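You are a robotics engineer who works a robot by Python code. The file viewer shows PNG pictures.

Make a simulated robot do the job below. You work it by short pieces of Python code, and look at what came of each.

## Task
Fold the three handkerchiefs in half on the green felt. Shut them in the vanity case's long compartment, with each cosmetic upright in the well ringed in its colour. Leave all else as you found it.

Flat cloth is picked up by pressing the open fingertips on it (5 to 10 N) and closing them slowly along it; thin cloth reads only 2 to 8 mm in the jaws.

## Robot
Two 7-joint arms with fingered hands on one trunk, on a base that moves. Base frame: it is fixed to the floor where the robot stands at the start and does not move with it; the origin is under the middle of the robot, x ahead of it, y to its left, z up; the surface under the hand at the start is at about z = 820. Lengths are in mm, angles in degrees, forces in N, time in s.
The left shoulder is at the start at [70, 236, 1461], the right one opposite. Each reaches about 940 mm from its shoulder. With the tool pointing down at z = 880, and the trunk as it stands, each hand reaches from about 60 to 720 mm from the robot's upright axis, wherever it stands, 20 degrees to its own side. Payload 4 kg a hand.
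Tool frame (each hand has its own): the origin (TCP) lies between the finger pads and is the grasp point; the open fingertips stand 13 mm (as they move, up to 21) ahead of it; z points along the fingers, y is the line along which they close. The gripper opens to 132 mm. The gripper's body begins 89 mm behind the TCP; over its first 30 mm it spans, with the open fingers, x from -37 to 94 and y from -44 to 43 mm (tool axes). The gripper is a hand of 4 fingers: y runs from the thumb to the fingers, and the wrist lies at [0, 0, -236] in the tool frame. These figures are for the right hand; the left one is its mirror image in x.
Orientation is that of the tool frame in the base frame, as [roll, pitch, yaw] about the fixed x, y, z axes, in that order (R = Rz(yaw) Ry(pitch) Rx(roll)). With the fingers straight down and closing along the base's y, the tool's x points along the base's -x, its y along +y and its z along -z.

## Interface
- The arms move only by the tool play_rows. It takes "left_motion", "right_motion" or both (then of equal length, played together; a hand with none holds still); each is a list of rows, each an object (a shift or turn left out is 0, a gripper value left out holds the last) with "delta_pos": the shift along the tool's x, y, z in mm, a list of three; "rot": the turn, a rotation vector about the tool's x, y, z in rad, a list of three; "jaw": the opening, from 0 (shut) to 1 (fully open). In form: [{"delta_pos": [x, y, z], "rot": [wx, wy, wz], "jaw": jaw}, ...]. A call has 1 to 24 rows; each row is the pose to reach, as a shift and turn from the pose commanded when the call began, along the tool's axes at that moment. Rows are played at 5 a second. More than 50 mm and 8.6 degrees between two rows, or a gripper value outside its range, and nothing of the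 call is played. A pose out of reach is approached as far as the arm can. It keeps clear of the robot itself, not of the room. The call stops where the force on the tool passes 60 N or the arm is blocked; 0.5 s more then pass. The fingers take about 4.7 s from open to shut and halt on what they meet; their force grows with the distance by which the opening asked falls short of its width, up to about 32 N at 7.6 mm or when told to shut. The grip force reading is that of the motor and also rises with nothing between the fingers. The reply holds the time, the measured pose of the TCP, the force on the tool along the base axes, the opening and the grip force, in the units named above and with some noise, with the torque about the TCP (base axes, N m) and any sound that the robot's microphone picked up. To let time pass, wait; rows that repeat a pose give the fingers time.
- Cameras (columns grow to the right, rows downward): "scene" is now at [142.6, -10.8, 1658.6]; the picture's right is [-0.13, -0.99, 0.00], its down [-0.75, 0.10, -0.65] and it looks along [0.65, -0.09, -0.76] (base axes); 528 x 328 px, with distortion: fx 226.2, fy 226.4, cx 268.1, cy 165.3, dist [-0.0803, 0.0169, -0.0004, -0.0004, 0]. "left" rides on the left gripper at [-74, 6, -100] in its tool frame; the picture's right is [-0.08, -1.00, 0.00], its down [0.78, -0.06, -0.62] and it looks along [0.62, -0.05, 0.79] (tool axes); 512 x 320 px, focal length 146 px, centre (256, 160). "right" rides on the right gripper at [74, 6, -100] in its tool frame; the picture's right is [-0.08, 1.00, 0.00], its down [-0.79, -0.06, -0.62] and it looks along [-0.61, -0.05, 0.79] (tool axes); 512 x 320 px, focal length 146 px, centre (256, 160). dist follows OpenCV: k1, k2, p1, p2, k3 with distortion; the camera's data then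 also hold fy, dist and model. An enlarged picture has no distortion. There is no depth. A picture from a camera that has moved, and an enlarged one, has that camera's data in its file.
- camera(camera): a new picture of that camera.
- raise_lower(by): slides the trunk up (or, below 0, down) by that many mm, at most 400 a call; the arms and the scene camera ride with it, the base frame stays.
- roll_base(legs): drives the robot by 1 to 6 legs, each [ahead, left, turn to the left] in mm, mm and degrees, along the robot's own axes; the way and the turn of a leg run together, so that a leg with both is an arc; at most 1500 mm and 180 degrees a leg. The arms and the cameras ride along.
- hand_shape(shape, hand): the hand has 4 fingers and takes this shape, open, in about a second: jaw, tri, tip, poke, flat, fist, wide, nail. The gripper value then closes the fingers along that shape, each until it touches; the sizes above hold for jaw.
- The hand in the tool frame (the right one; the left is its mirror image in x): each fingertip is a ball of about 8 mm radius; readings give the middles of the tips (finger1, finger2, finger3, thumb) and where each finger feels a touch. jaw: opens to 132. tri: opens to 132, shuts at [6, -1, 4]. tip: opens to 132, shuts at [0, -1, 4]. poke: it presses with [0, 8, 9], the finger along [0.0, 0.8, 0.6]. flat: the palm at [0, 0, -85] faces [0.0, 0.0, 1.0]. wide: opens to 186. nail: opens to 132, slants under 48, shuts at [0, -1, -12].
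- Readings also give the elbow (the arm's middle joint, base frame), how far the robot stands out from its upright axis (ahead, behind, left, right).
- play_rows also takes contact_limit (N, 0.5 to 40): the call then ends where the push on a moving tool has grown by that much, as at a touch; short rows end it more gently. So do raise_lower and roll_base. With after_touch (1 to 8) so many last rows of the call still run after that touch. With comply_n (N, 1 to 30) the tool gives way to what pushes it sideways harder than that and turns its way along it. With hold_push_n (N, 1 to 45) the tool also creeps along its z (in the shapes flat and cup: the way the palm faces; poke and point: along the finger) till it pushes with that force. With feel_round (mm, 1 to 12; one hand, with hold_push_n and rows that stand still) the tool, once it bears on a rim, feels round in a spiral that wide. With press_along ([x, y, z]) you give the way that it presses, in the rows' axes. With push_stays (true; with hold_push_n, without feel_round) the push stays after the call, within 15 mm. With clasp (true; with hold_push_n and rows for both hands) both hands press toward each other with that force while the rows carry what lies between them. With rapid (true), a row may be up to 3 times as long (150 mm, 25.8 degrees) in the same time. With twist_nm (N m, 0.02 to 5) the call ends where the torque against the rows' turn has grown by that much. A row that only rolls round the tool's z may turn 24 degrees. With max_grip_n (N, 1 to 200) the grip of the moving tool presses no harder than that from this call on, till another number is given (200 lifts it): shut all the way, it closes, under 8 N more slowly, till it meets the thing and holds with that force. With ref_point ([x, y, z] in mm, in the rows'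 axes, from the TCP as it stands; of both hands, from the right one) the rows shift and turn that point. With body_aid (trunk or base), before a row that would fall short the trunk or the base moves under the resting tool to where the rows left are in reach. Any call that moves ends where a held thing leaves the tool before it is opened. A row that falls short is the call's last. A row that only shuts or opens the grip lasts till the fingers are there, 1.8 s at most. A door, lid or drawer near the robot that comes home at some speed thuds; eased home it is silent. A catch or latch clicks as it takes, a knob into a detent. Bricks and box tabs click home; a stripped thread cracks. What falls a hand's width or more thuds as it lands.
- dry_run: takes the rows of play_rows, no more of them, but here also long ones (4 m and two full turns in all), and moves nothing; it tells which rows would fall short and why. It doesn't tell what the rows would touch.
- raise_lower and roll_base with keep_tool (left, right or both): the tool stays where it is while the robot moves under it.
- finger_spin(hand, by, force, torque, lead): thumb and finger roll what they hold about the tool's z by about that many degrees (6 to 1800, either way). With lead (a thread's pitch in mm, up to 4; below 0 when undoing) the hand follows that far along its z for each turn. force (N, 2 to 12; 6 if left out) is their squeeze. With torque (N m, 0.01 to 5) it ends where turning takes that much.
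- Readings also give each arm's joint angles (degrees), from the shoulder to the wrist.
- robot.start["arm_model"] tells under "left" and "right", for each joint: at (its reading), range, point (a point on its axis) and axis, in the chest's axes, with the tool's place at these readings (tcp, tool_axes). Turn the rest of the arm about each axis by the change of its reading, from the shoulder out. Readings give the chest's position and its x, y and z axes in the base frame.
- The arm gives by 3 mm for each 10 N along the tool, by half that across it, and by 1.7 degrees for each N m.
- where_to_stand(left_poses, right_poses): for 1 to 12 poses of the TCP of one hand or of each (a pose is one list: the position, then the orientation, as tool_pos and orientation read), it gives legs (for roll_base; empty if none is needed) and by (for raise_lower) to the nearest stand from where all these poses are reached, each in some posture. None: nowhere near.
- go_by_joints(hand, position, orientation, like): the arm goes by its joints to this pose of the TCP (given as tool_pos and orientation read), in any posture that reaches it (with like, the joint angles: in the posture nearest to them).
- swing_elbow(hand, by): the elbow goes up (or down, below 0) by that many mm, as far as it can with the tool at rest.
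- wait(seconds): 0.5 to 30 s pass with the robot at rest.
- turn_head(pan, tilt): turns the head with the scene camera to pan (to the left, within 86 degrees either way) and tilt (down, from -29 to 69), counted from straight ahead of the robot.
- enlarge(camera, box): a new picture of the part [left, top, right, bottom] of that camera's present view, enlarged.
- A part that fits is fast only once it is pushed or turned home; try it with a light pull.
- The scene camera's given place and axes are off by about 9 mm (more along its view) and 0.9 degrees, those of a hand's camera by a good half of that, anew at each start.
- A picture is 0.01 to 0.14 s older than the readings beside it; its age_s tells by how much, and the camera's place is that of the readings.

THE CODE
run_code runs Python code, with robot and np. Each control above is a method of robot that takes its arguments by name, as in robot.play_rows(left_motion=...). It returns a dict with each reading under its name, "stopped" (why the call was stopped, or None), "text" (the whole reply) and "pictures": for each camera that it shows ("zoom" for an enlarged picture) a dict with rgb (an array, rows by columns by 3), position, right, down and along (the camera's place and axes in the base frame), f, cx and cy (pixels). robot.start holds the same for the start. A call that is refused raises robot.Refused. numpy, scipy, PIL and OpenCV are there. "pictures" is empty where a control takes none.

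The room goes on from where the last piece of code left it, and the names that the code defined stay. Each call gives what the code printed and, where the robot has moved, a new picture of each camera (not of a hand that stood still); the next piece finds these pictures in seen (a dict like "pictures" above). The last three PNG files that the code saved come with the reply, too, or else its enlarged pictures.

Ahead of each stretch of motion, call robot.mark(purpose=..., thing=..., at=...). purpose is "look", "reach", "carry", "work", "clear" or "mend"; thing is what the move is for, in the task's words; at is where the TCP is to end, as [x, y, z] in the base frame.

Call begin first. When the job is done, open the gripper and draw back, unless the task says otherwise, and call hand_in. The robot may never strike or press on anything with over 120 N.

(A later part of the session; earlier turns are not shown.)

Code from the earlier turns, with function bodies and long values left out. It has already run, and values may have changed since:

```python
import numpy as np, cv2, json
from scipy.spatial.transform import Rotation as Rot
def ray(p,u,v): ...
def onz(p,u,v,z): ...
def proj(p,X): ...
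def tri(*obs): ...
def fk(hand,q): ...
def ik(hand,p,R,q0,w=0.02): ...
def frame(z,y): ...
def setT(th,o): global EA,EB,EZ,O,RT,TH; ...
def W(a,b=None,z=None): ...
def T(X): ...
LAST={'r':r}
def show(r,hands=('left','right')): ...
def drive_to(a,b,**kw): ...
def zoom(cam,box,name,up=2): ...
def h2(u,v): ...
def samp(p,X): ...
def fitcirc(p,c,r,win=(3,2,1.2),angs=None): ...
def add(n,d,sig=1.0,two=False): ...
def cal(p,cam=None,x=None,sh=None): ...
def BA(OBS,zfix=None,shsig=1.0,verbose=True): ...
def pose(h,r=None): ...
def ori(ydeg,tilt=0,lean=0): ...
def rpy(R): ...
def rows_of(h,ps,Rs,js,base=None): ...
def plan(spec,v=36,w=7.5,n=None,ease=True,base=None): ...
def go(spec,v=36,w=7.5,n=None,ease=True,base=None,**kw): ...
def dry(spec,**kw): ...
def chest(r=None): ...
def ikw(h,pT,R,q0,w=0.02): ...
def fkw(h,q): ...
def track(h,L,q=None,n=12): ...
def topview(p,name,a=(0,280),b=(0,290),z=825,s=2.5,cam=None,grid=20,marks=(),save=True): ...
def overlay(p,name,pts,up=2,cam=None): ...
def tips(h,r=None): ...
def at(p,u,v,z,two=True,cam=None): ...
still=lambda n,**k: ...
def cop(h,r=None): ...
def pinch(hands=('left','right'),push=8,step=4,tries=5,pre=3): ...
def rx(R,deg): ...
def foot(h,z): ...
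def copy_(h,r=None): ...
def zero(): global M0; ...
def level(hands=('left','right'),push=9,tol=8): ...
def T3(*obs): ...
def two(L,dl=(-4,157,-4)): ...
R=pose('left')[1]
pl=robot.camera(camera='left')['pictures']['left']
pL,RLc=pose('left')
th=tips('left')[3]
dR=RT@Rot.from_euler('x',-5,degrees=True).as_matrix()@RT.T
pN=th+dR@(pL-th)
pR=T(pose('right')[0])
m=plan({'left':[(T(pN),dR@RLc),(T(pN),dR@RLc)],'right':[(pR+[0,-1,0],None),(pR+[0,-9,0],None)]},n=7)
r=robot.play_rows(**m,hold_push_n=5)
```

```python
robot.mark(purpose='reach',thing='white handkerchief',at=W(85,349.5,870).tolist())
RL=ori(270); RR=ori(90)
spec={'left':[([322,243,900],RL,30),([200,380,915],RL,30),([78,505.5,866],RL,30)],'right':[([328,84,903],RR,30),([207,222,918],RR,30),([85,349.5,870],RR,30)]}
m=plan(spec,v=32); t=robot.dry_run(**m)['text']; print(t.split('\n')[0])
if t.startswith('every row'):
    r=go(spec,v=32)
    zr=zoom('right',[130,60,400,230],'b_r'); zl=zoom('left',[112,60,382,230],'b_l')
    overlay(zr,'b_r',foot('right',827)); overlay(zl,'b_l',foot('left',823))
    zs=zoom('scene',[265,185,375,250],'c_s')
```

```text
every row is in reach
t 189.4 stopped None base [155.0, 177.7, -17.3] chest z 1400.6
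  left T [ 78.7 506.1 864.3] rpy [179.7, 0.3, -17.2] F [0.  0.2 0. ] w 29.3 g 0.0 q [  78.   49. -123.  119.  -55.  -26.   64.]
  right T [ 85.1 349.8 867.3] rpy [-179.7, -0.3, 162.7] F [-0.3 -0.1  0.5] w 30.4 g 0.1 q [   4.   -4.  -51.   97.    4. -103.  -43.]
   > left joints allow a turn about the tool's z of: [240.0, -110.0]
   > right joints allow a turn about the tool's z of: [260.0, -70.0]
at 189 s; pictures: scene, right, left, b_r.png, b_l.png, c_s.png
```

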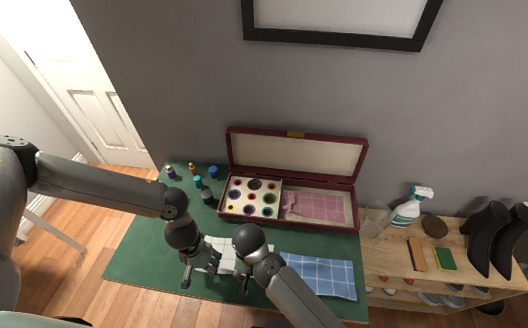

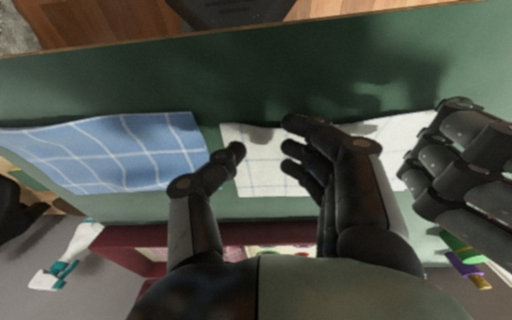

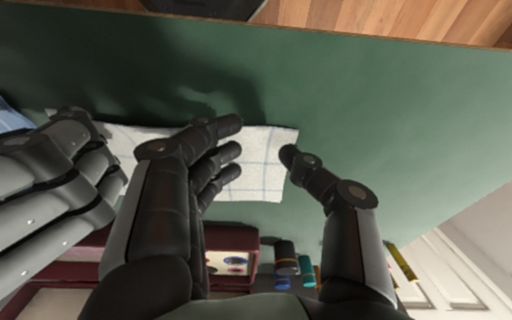

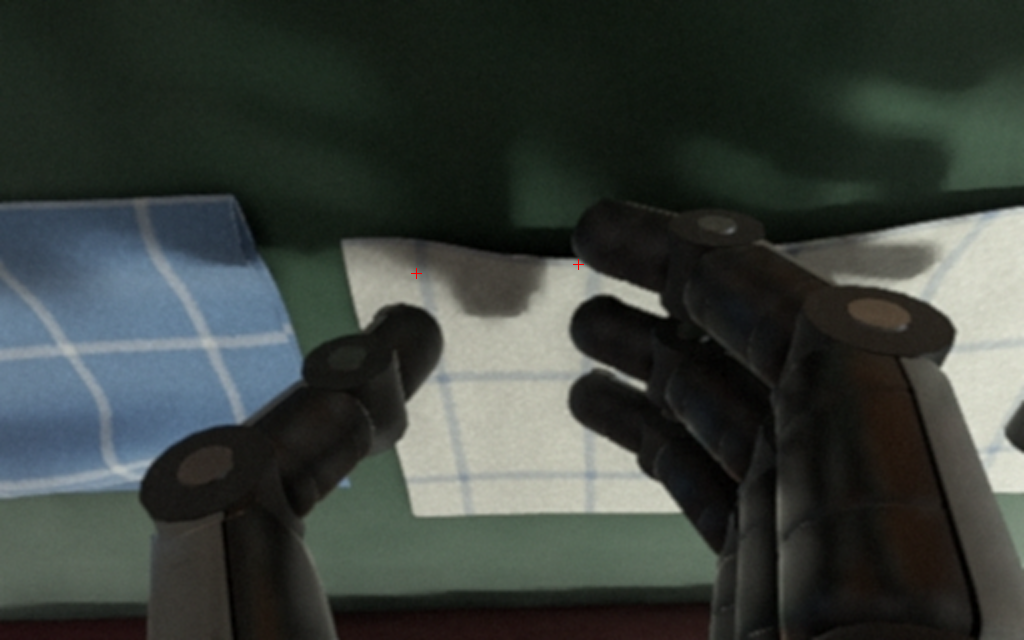

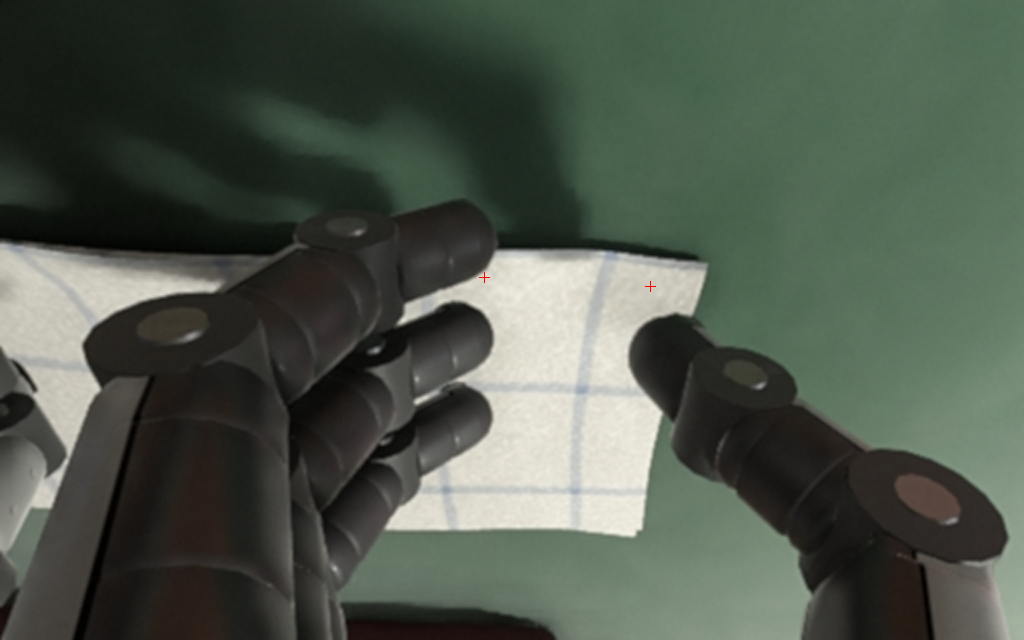

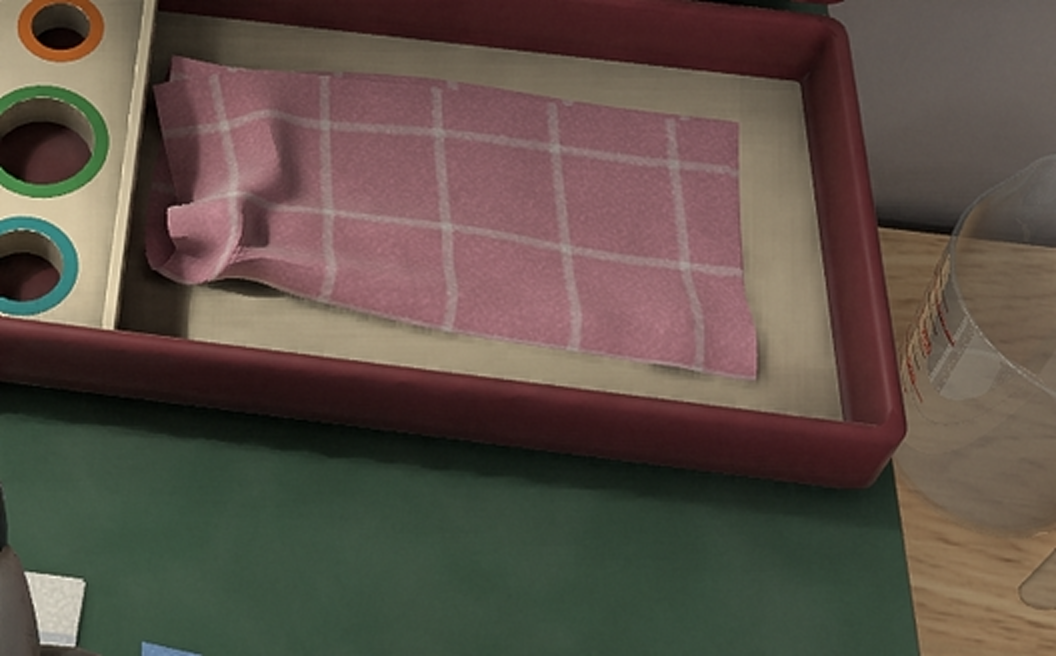

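```python
RL=ori(270,0,-.7)
r=go({'left':[([78,505.5,839],RL)],'right':[([85.5,349.5,843.5],RR)]},v=14)
zero()
r=robot.play_rows(left_motion=still(5),right_motion=still(5),hold_push_n=8); show(r)
print(copy_('left'),copy_('right'))
r=robot.play_rows(left_motion=still(4,jaw=0),right_motion=still(4,jaw=0),max_grip_n=10); show(r)
print(r['left_fingertips'],r['right_fingertips'])
zr=zoom('right',[190,95,330,185],'b_r'); zl=zoom('left',[182,95,322,185],'b_l')
```

```text
t 190.6 stopped None base [155.0, 177.7, -17.3] chest z 1400.6
  left T [ 78.5 505.5 839.3] rpy [179.7, -0.1, -17.3] F [-0.   0.1  0. ] w 29.3 g 0.0 q [  74.   48. -124.  116.  -51.  -28.   61.]
  right T [ 85.6 349.8 842.9] rpy [-179.7, 0.1, 163.2] F [-0.2  0.3  0.5] w 30.4 g 0.1 q [  4.  -3. -51.  94.   4. -99. -43.]
   > left joints allow a turn about the tool's z of: [240.0, -120.0]
   > right joints allow a turn about the tool's z of: [270.0, -90.0]
t 192.1 stopped None base [154.9, 177.7, -17.3] chest z 1400.7
  left T [ 77.5 505.1 833.8] rpy [179.4, -0.3, -17.2] F [0.5 0.6 7.6] w 30.6 g 0.1 q [  73.   48. -123.  115.  -50.  -28.   60.]
  right T [ 85.5 350.2 840.5] rpy [-179.9, 0.3, 163.2] F [-1.9 -0.8  9.4] w 30.4 g 0.1 q [  4.  -3. -51.  94.   4. -98. -43.]
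   > left_touch: [[-27.0, 21.6, 13.8], -, -, [-4.4, -27.3, 14.0]]
   > left joints allow a turn about the tool's z of: [240.0, -120.0]
   > right joints allow a turn about the tool's z of: [180.0, -90.0]
(6.9, 7.6) (13.3, 8.9)
t 195.1 stopped None base [155.0, 177.7, -17.3] chest z 1400.6
  left T [ 77.5 504.4 833. ] rpy [179.2, -0.2, -17.2] F [ 0.1 -1.1  4.8] w 0.0 g 10.2 q [  73.   48. -124.  115.  -50.  -28.   60.]
  right T [ 85.7 350.7 840. ] rpy [180.0, 0.2, 163.3] F [-0.6  1.3  7. ] w 0.0 g 9.4 q [  4.  -3. -50.  93.   4. -98. -44.]
   > left joints allow a turn about the tool's z of: [240.0, -120.0]
   > right joints allow a turn about the tool's z of: [180.0, -90.0]
[[-22.4, -4.9, 3.5], [-0.2, 16.6, 4.1], [23.2, -2.1, 3.1], [0.1, -2.4, -0.7]] [[22.9, -5.5, 3.5], [0.3, 16.0, 5.0], [-22.9, 9.4, 4.2], [0.9, -2.3, 1.9]]
at 195 s; pictures: scene, right, left, b_r.png, b_l.png
```

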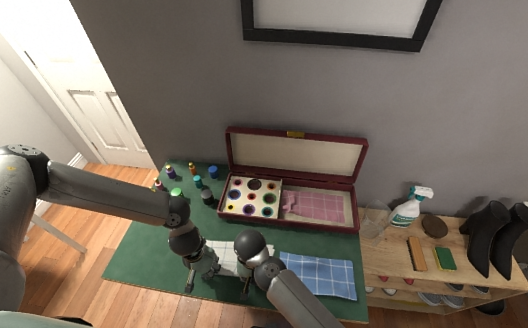

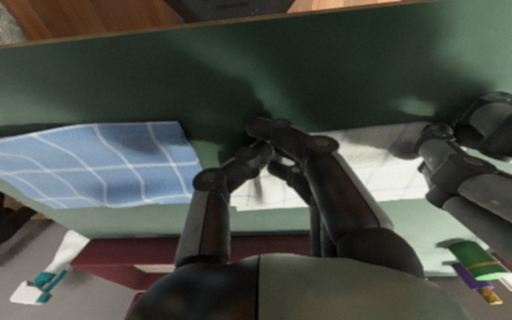

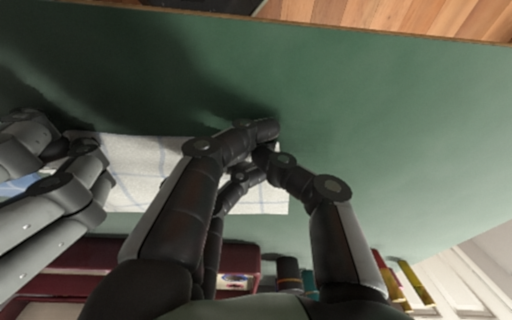

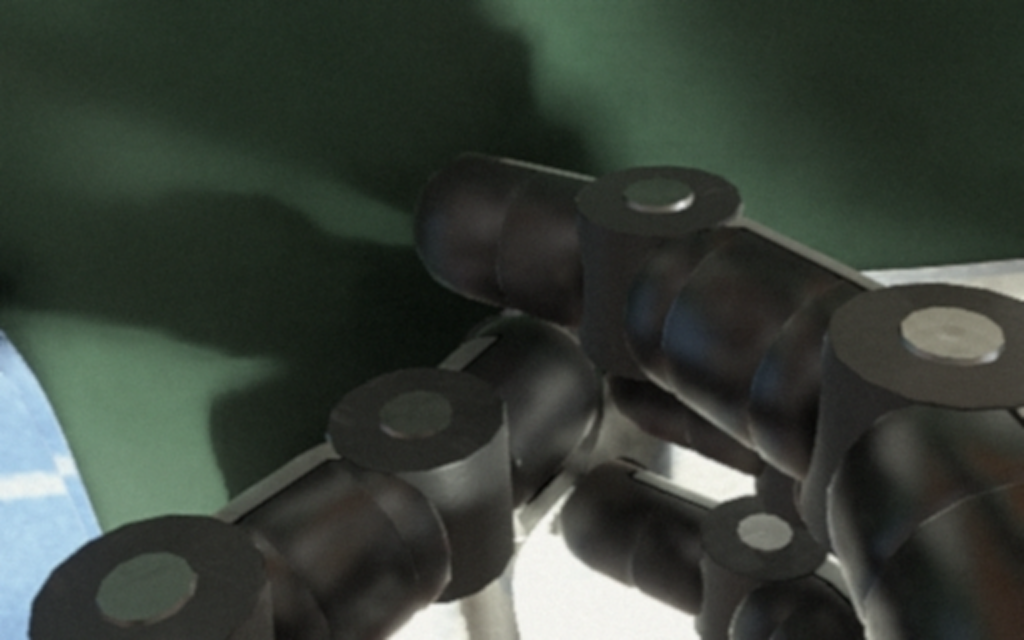

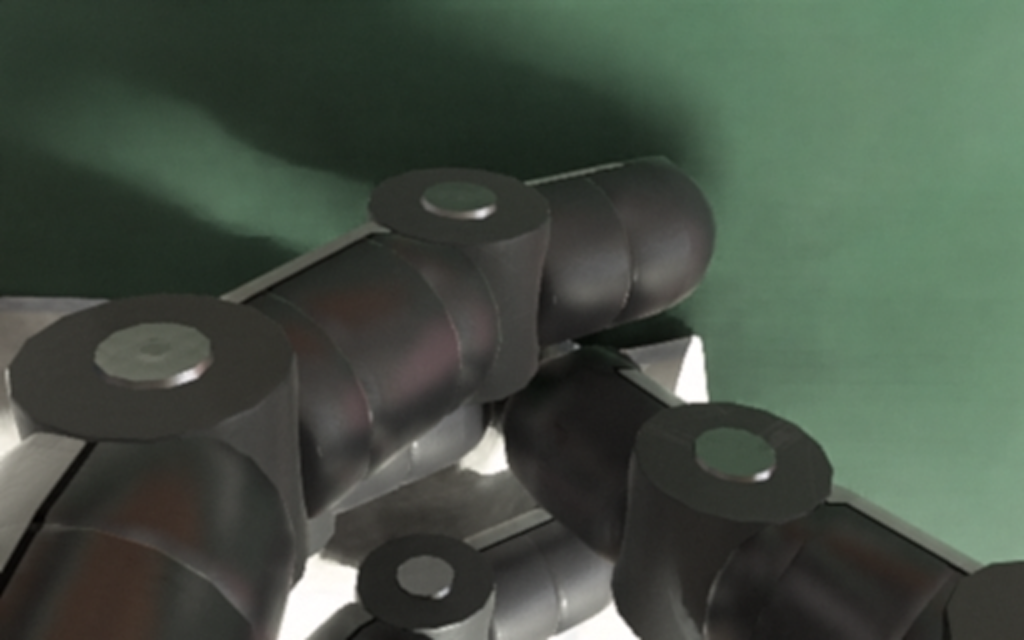

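```python
robot.mark(purpose='carry',thing='white handkerchief',at=W(100,350,880).tolist())
r=go({'left':[([93,505,875],ori(270))],'right':[([100,350,880],RR)]},v=8)
print(r['left_fingertips'],r['right_fingertips'])
zr=zoom('right',[160,80,440,240],'b_r'); zl=zoom('left',[72,80,352,240],'b_l')
```

```text
t 196.5 stopped stopped in row 6 (left hand): the held thing left the tool; the commanded pose is now the measured one base [155.0, 177.7, -17.3] chest z 1400.7
  left T [ 88.1 506.2 859.2] rpy [179.9, -0.1, -17.2] F [-0.1  0.3 -0.1] w 0.0 g 9.7 q [  76.   48. -122.  117.  -55.  -26.   63.]
  right T [ 94.7 349.2 863.7] rpy [-179.9, 0.1, 162.8] F [0.1 0.4 0.4] w 0.0 g 10.1 q [   4.   -4.  -50.   96.    3. -102.  -44.]
   > left joints allow a turn about the tool's z of: [240.0, -110.0]
   > right joints allow a turn about the tool's z of: [260.0, -60.0]
   > stopped in row 6 (left hand): the held thing left the tool; the commanded pose is now the measured one
[[-22.4, -4.9, 3.5], [0.2, 14.4, 4.6], [22.8, -3.6, 3.5], [0.5, 0.1, 0.0]] [[22.9, -5.5, 3.5], [-0.4, 18.6, 6.1], [-23.6, 7.9, 2.9], [0.3, -0.2, 0.8]]
at 196 s; pictures: scene, right, left, b_r.png, b_l.png
```

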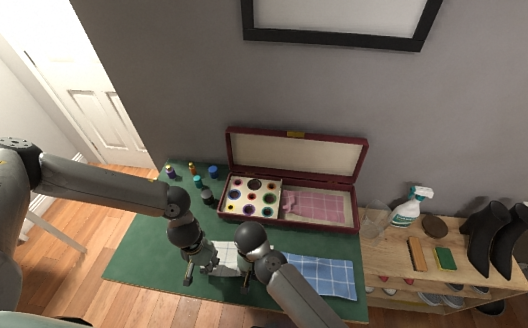

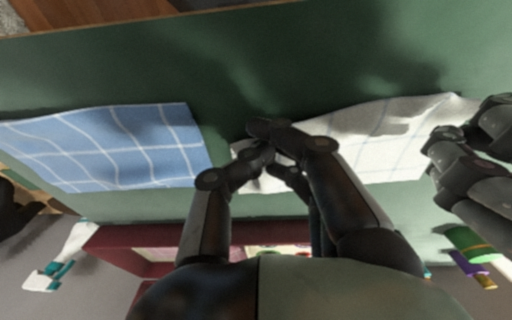

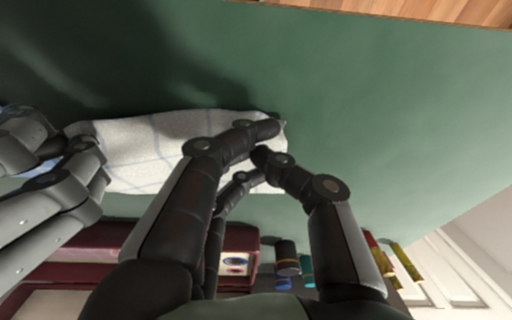

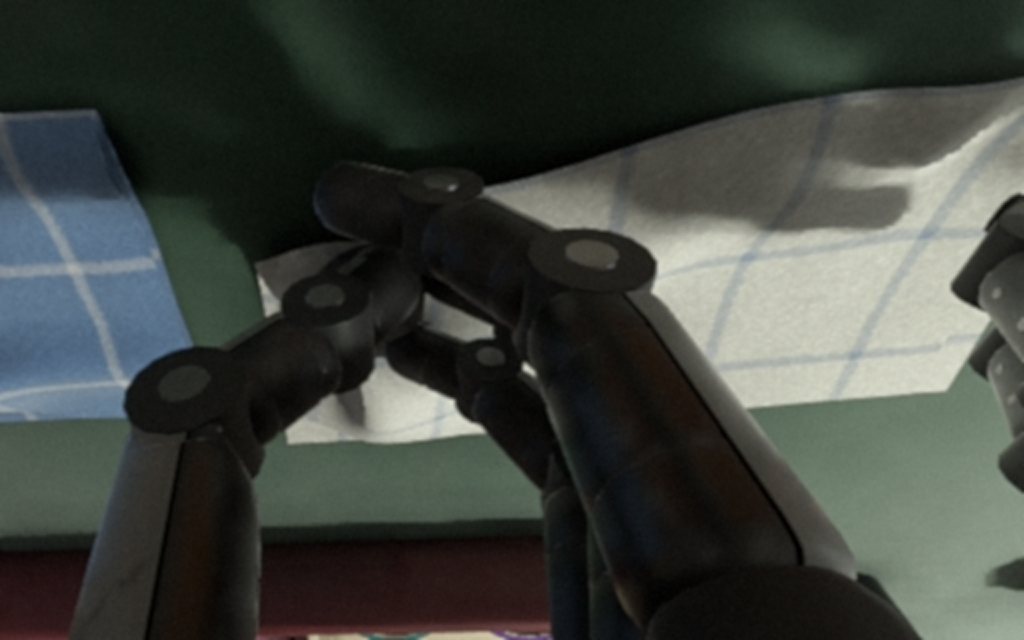

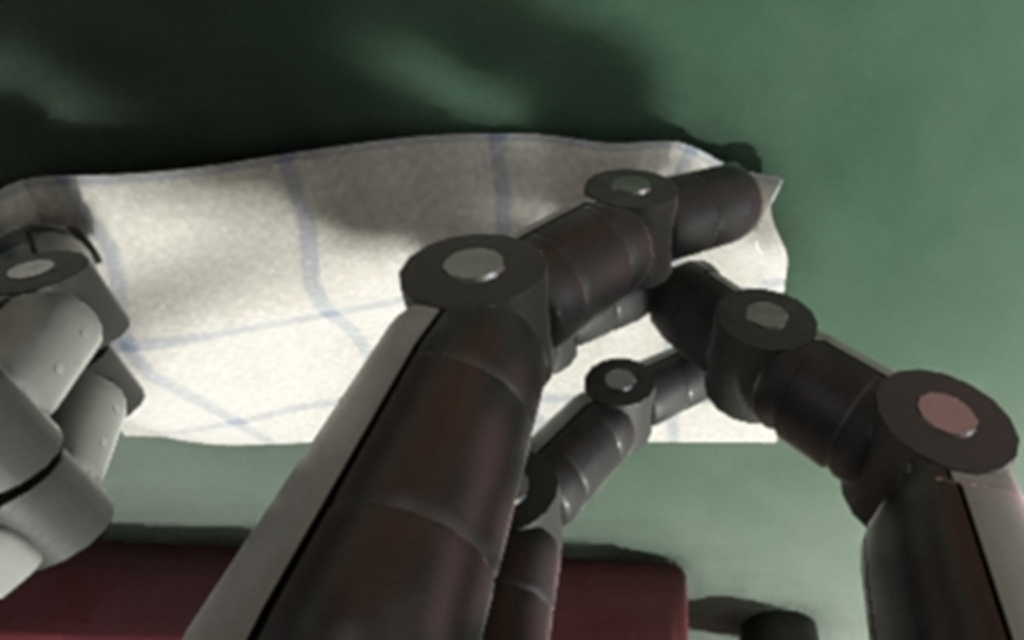

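```python
robot.mark(purpose='mend',thing='white handkerchief',at=W(80,503,858).tolist())
m=plan({'left':[([80,503,858],RL,35)],'right':[([87,349.5,846],RR)]},n=7)
r=robot.play_rows(**m); show(r)
zl=zoom('left',[150,70,350,210],'b_l'); overlay(zl,'b_l',foot('left',823))
topview(zl,'tl',a=(40,220),b=(400,580),s=4,z=823);
```

```text
t 198.4 stopped None base [155.0, 177.7, -17.3] chest z 1400.7
  left T [ 79.8 502.8 858.5] rpy [179.3, -0.1, -17.2] F [-0.1  0.3 -0.2] w 30.6 g 0.0 q [  76.   49. -122.  118.  -54.  -27.   63.]
  right T [ 86.9 348.9 845.4] rpy [-179.9, 0.1, 162.8] F [-0.4  0.3  0.4] w 0.0 g 9.8 q [  4.  -3. -50.  94.   4. -99. -43.]
   > left joints allow a turn about the tool's z of: [240.0, -110.0]
   > right joints allow a turn about the tool's z of: [270.0, -80.0]
at 198 s; pictures: scene, right, left, b_l.png, tl.png
```

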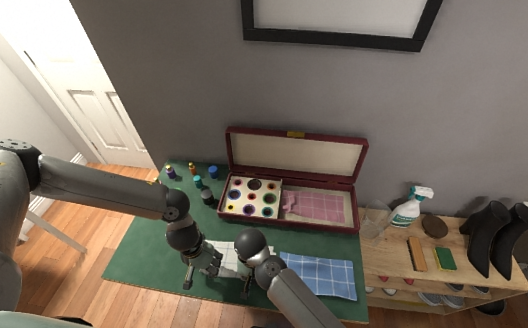

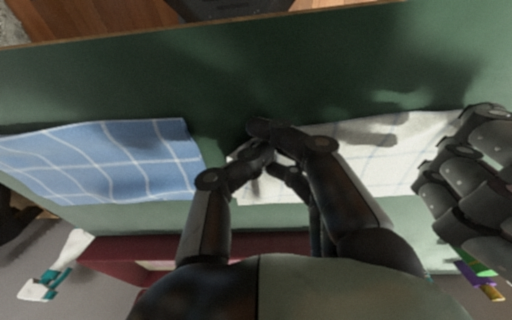

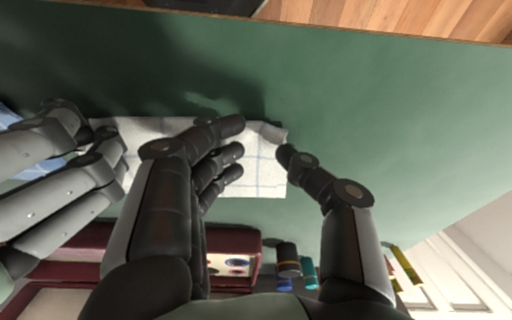

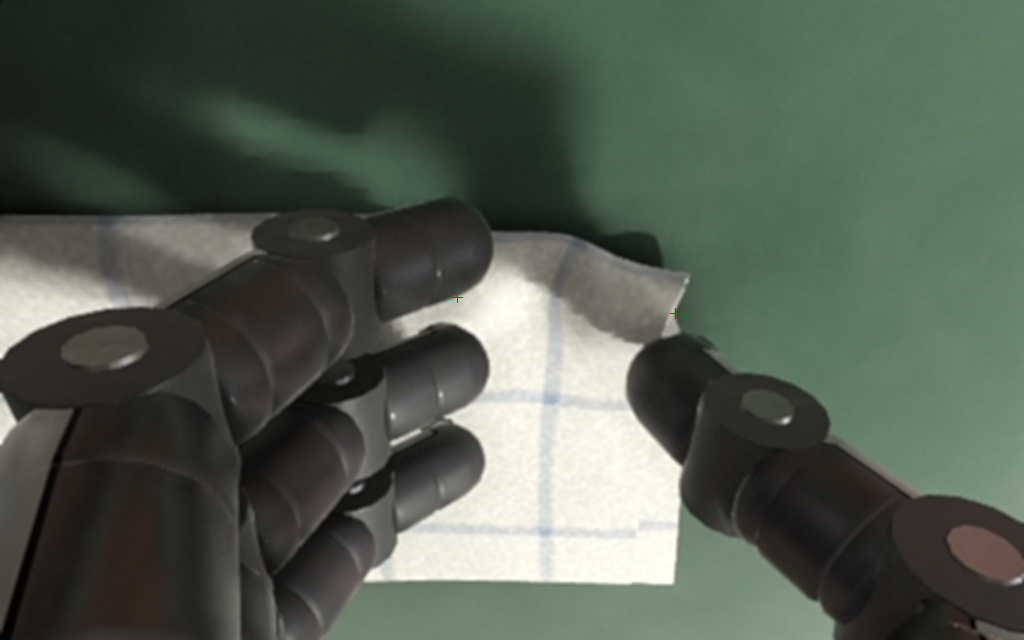

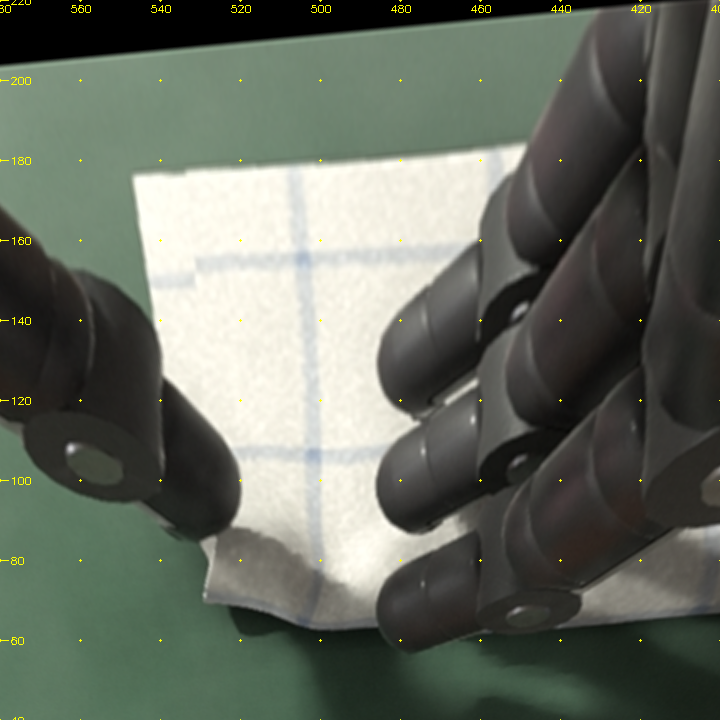

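```python
RL=ori(270,0,-.3)
r=go({'left':[([72,489,850],RL,35),([72,489,838.5],RL,35)]},v=10)
zero()
r=robot.play_rows(left_motion=still(5),hold_push_n=9); show(r,['left']); print(copy_('left'))
r=robot.play_rows(left_motion=still(4,jaw=0),max_grip_n=10); show(r,['left']); print(r['left_fingertips'])
zl=zoom('left',[182,95,322,185],'b_l')
```

```text
t 199.7 stopped None base [155.0, 177.7, -17.3] chest z 1400.7
  left T [ 72.4 488.9 837.7] rpy [179.8, 0.0, -16.7] F [-0.2  0.2  0. ] w 34.1 g 0.1 q [  72.   45. -122.  116.  -53.  -29.   65.]
   > left joints allow a turn about the tool's z of: [240.0, -110.0]
t 201.0 stopped None base [155.0, 177.7, -17.3] chest z 1400.5
  left T [ 72.2 489.5 834.4] rpy [-180.0, -0.1, -16.8] F [-0.8  0.7  9.2] w 35.6 g 0.2 q [  72.   45. -122.  115.  -53.  -30.   64.]
   > left joints allow a turn about the tool's z of: [240.0, -110.0]
(-7.1, 9.2)
t 204.5 stopped None base [155.0, 177.7, -17.3] chest z 1400.5
  left T [ 71.9 488.4 833.2] rpy [179.7, -0.1, -16.8] F [-0.4 -1.2  4. ] w 8.8 g 10.3 q [  72.   45. -122.  115.  -52.  -30.   64.]
   > left joints allow a turn about the tool's z of: [240.0, -110.0]
[[-22.6, -4.7, 2.4], [-0.1, 11.3, 2.8], [23.0, -1.4, 3.9], [0.1, -14.4, 1.1]]
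at 205 s; pictures: scene, left, b_l.png
```

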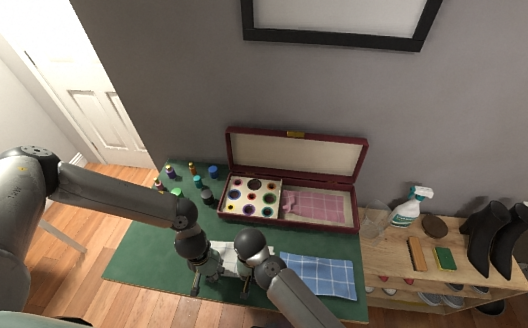

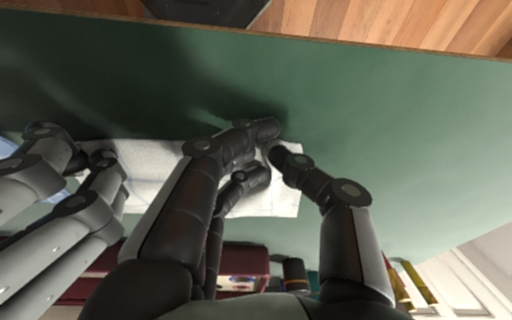

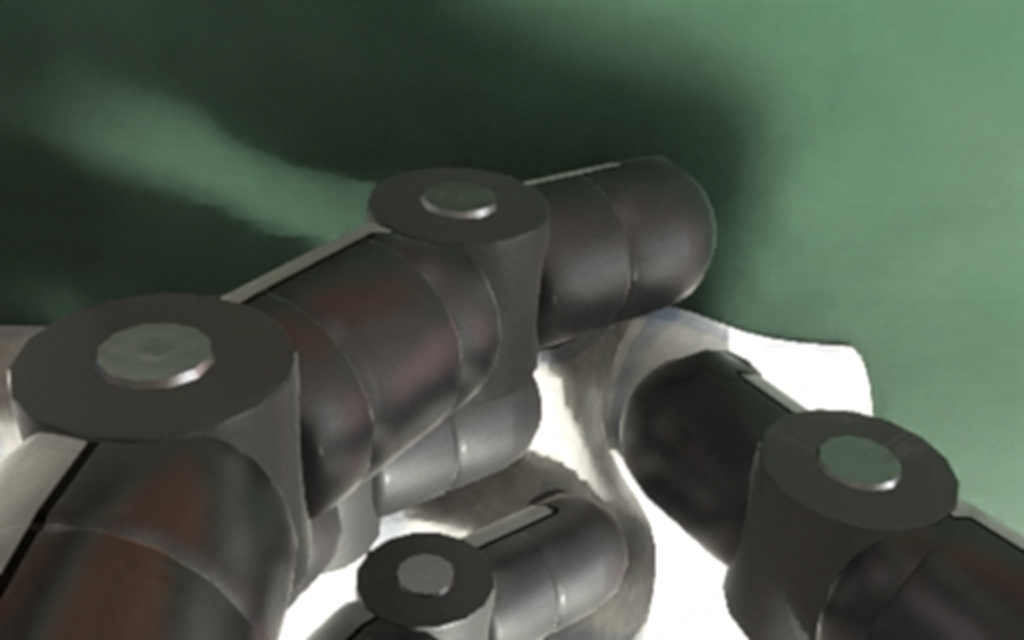

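```python
rows=[{'jaw':0,'delta_pos':[0,0,-.8]},{'jaw':0,'delta_pos':[0,0,-1.5]}]+still(4,jaw=0,delta_pos=[0,0,-1.8])
r=robot.play_rows(left_motion=rows,max_grip_n=12); show(r,['left']); print(r['left_fingertips'])
zl=zoom('left',[182,95,322,185],'c_l')
robot.mark(purpose='carry',thing='white handkerchief',at=W(100,350,880).tolist())
r=go({'left':[([86,489,875],ori(270))],'right':[([100,349,880],RR)]},v=8)
print(r['left_fingertips'],r['right_fingertips'])
zr=zoom('right',[160,80,440,240],'b_r'); zl=zoom('left',[72,80,352,240],'b_l')
```

```text
t 206.1 stopped None base [155.0, 177.7, -17.3] chest z 1400.7
  left T [ 72.6 489.1 834.2] rpy [179.8, 0.0, -16.8] F [-0.4 -0.7  1.1] w 4.6 g 12.2 q [  72.   45. -122.  115.  -52.  -29.   64.]
   > left joints allow a turn about the tool's z of: [240.0, -110.0]
[[-23.0, -5.6, 2.0], [-0.7, 6.6, 3.9], [23.2, -2.9, 3.5], [-0.2, -9.2, 0.5]]
t 207.3 stopped stopped in row 5 (left hand): the held thing left the tool; the commanded pose is now the measured one base [155.0, 177.7, -17.3] chest z 1400.7
  left T [ 79.3 489.4 855.4] rpy [179.7, 0.0, -17.2] F [-0.1  0.4 -0.3] w 1.8 g 0.0 q [  74.   46. -120.  118.  -56.  -28.   66.]
  right T [ 93.7 349.  864.3] rpy [-179.9, 0.1, 162.8] F [0.1 0.6 0.4] w 0.0 g 10.2 q [   4.   -4.  -50.   96.    3. -102.  -44.]
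   > left joints allow a turn about the tool's z of: [240.0, -110.0]
   > right joints allow a turn about the tool's z of: [260.0, -60.0]
   > stopped in row 5 (left hand): the held thing left the tool; the commanded pose is now the measured one
[[-23.1, -3.4, 4.3], [-0.3, 7.7, 4.6], [23.2, -2.9, 3.5], [0.0, -12.0, 1.8]] [[22.9, -5.5, 3.5], [-0.4, 18.6, 6.1], [-23.6, 7.9, 2.9], [0.3, -0.2, 0.8]]
at 208 s; pictures: scene, right, left, c_l.png, b_r.png, b_l.png
```

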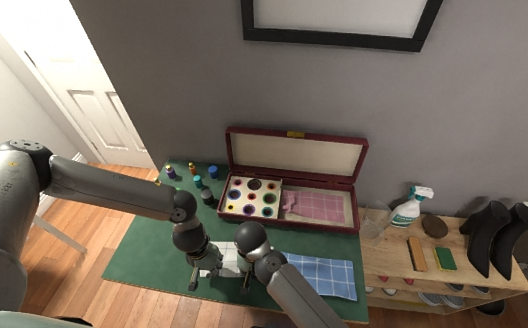

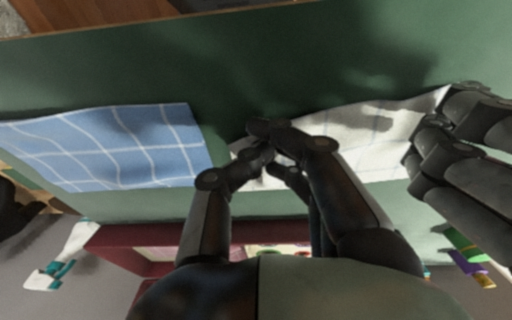

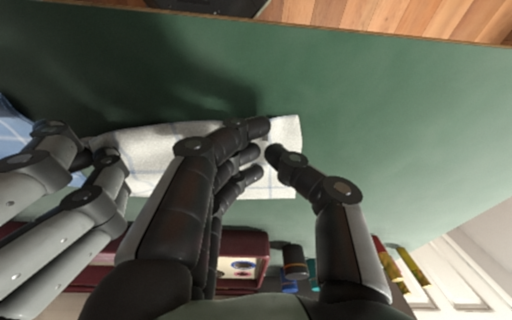

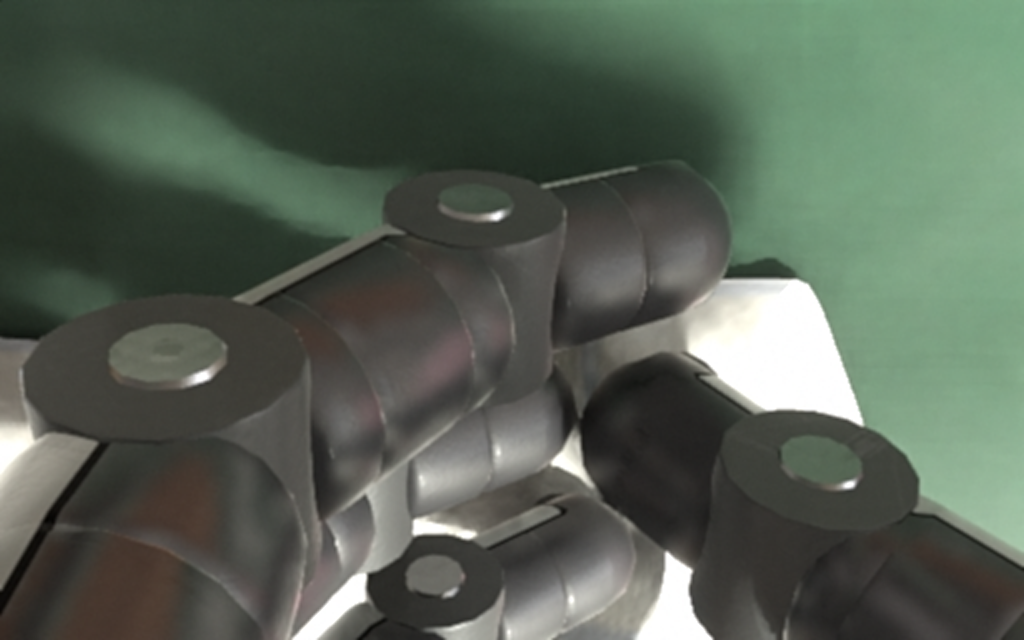

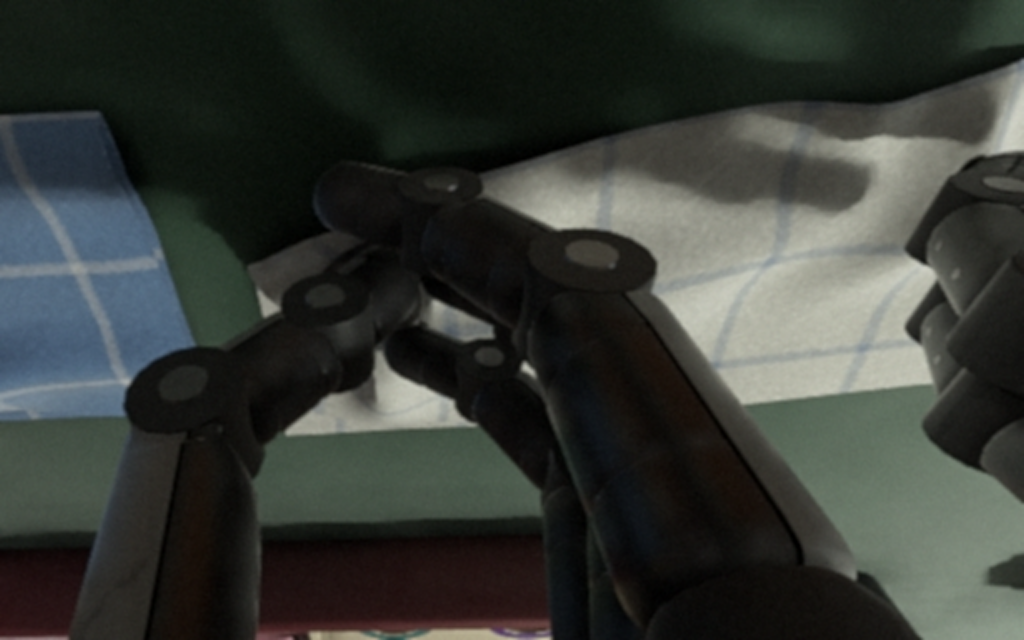

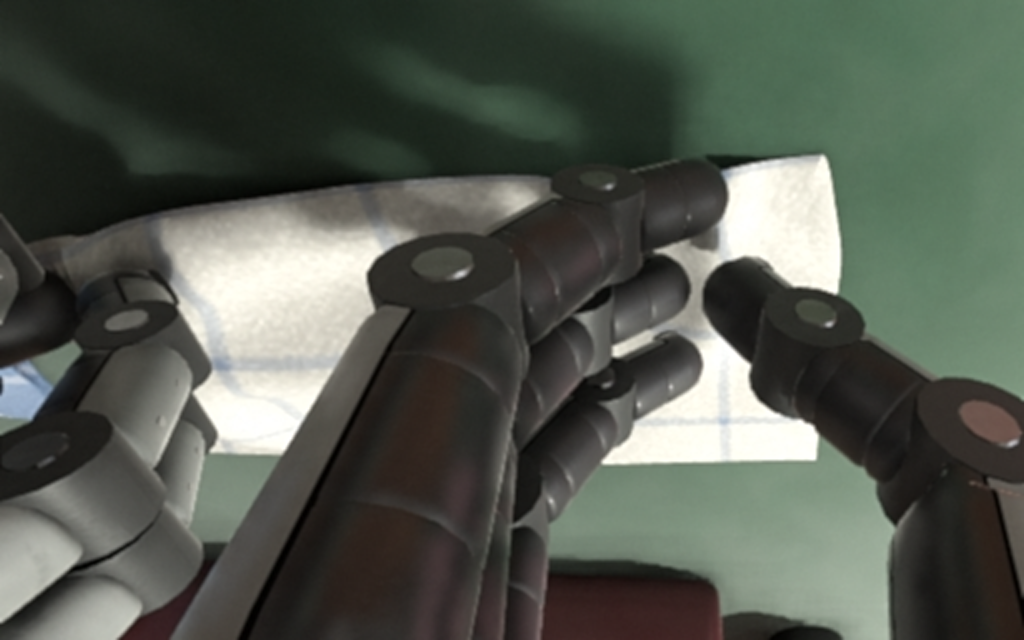

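```python
robot.mark(purpose='mend',thing='white handkerchief',at=W(72,520,866).tolist())
r=go({'left':[([72,524,868],ori(270),12)],'right':[([87,349,846],RR)]},n=5)
r=robot.hand_shape(shape='tip',hand='left'); show(r,['left'])
zl=zoom('left',[110,70,350,210],'b_l')
topview(zl,'tl',a=(40,220),b=(400,580),s=4,z=823);
```

```text
t 209.1 stopped None base [155.0, 177.7, -17.3] chest z 1400.7
  left T [ 72.  523.7 868.4] rpy [-179.9, 0.1, -17.2] F [ 0.   0.2 -0.1] w 11.2 g 0.1 q [  76.   53. -121.  121.  -56.  -28.   61.]
  right T [ 87.2 348.7 846.1] rpy [-179.9, 0.1, 162.8] F [-0.   0.1  0.7] w 0.0 g 10.9 q [  4.  -3. -50.  94.   3. -99. -43.]
   > left joints allow a turn about the tool's z of: [240.0, -110.0]
   > right joints allow a turn about the tool's z of: [270.0, -80.0]
t 209.9 stopped None base [155.0, 177.7, -17.3] chest z 1400.7
  left T [ 71.8 523.8 868.3] rpy [-179.9, 0.1, -17.2] F [-0.1  0.2 -0.1] w 122.1 g 0.0 q [  76.   53. -121.  121.  -56.  -28.   61.]
at 210 s; pictures: scene, right, left, b_l.png, tl.png
```

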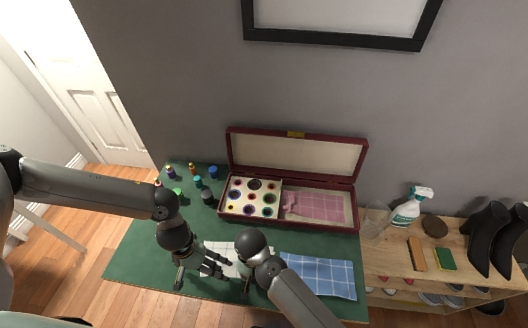

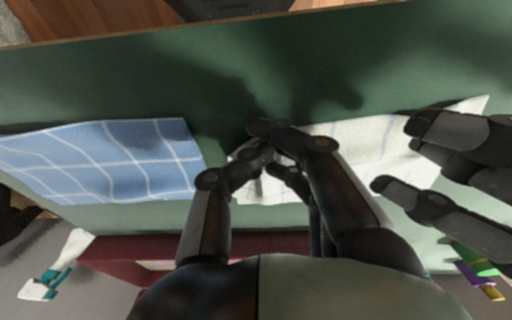

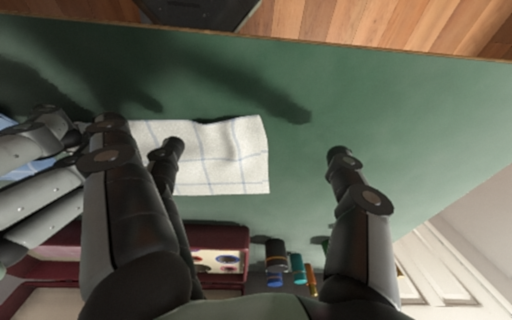

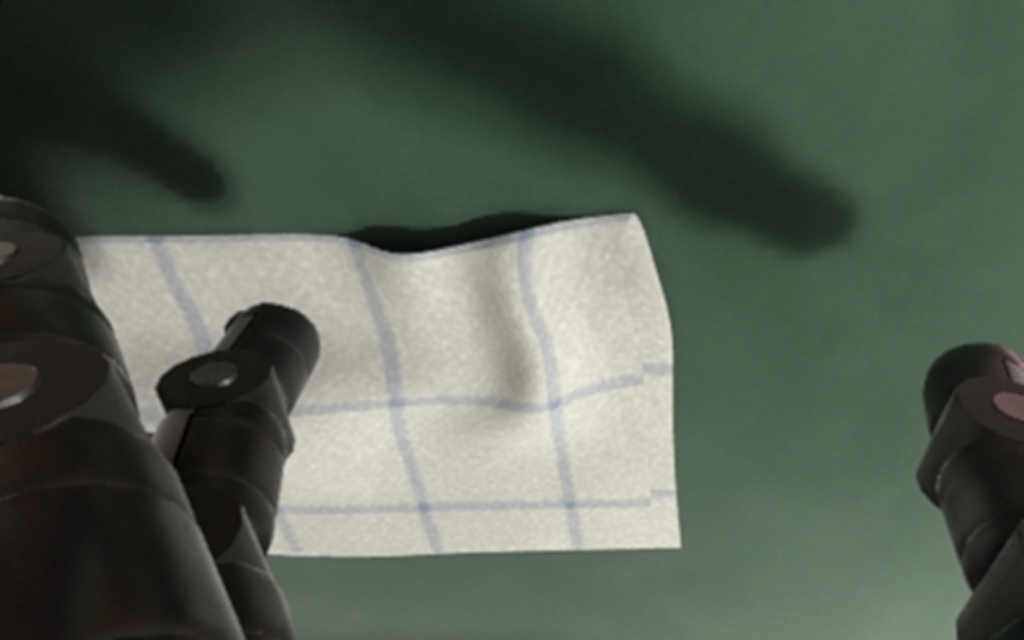

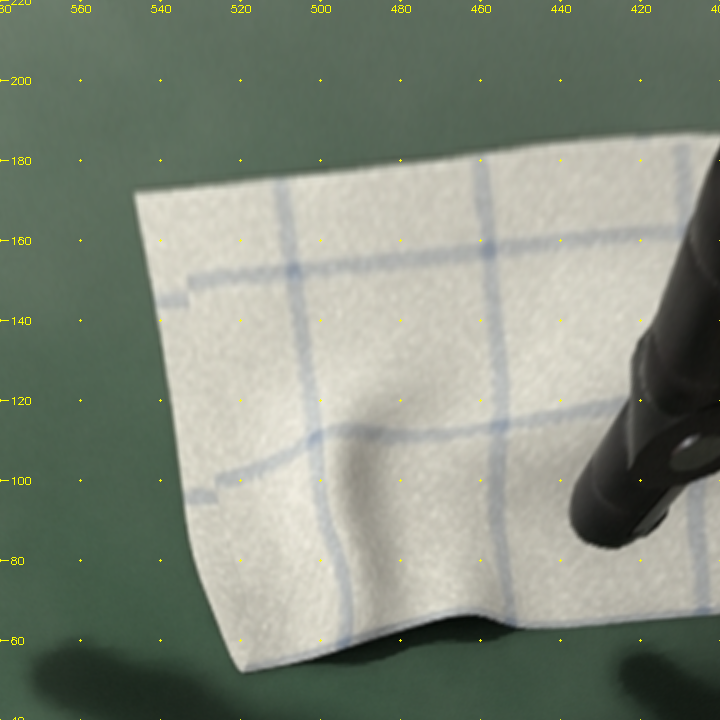

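```python
RL=ori(279,0,-.2)
spec={'left':[([68,505,862],RL,50),([66.5,493,848],RL,31),([66.5,493,838.5],RL,31)],'right':[([88,348,858],RR),([89,347,864],RR),([89,347,864],RR)]}
m=plan(spec,n=20); t=robot.dry_run(**m)['text']; print(t.split('\n')[0])
if t.startswith('every row'):
    r=robot.play_rows(**m); show(r); zero()
    zl=zoom('left',[150,80,350,200],'b_l'); overlay(zl,'b_l',foot('left',823))
    print(r['left_fingertips'])
```

```text
every row is in reach
t 214.5 stopped None base [155.0, 177.7, -17.3] chest z 1400.9
  left T [ 66.3 493.4 838.1] rpy [179.6, 0.1, -8.2] F [-0.1  0.2  0. ] w 30.8 g 0.2 q [  71.   47. -121.  117.  -53.  -30.   72.]
  right T [ 89.5 347.4 863.8] rpy [-179.9, 0.1, 162.8] F [0.2 0.5 0.5] w 0.0 g 10.0 q [   4.   -3.  -50.   97.    3. -102.  -43.]
   > left joints allow a turn about the tool's z of: [250.0, -100.0]
   > right joints allow a turn about the tool's z of: [260.0, -60.0]
[[-23.0, 100.9, -9.8], [0.1, 21.6, 4.9], [23.4, 100.6, -11.0], [-0.2, -25.7, 3.5]]
at 214 s; pictures: scene, right, left, b_l.png
```

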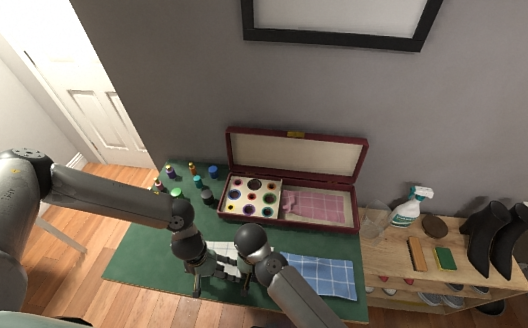

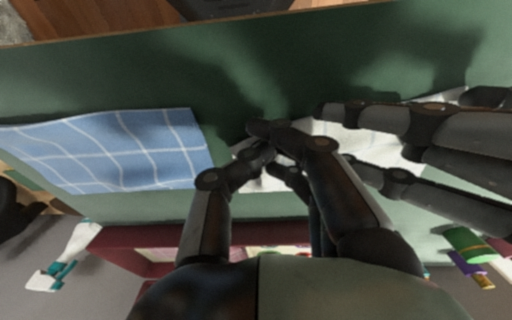

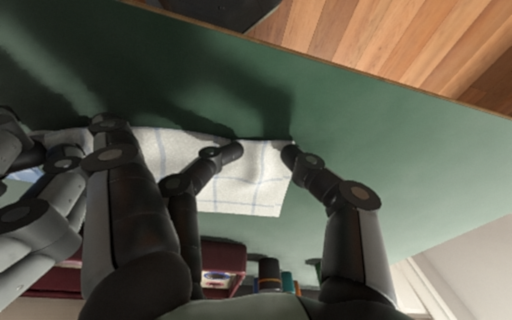

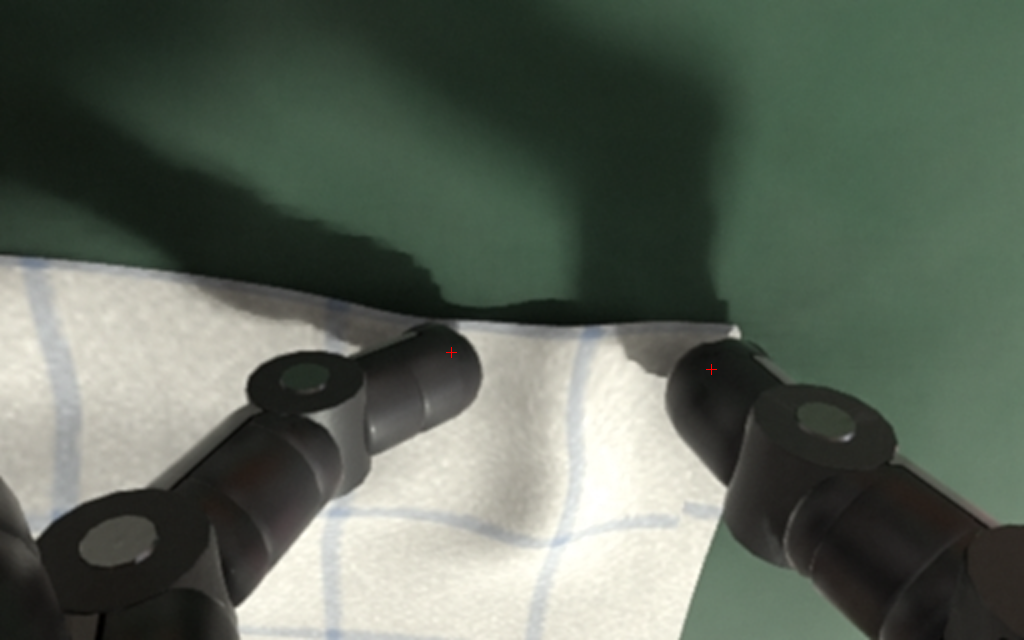

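```python
r=robot.play_rows(left_motion=still(4,delta_pos=[1.5,0,0]),hold_push_n=9); show(r,['left']); print(copy_('left'))
r=robot.play_rows(left_motion=still(4,jaw=0),max_grip_n=9); show(r,['left']); print(r['left_fingertips'])
zl=zoom('left',[182,95,322,185],'b_l')
```

```text
t 215.4 stopped None base [154.9, 177.7, -17.3] chest z 1401.0
  left T [ 68.1 493.1 834.4] rpy [179.9, 0.0, -8.2] F [-1.1  1.2 10.6] w 33.2 g 0.9 q [  71.   46. -121.  116.  -53.  -30.   72.]
   > left joints allow a turn about the tool's z of: [250.0, -110.0]
(-16.8, 10.6)
t 216.9 stopped None base [155.0, 177.6, -17.3] chest z 1400.8
  left T [ 69.2 491.1 834.3] rpy [179.4, 0.0, -8.2] F [ 0.3 -3.5  7.7] w 15.2 g 2.1 q [  71.   47. -121.  116.  -52.  -30.   71.]
   > left joints allow a turn about the tool's z of: [250.0, -110.0]
[[-23.3, 99.4, -9.2], [0.3, 9.1, 5.4], [23.4, 100.4, -10.5], [0.4, -20.9, 2.8]]
at 217 s; pictures: scene, left, b_l.png
```

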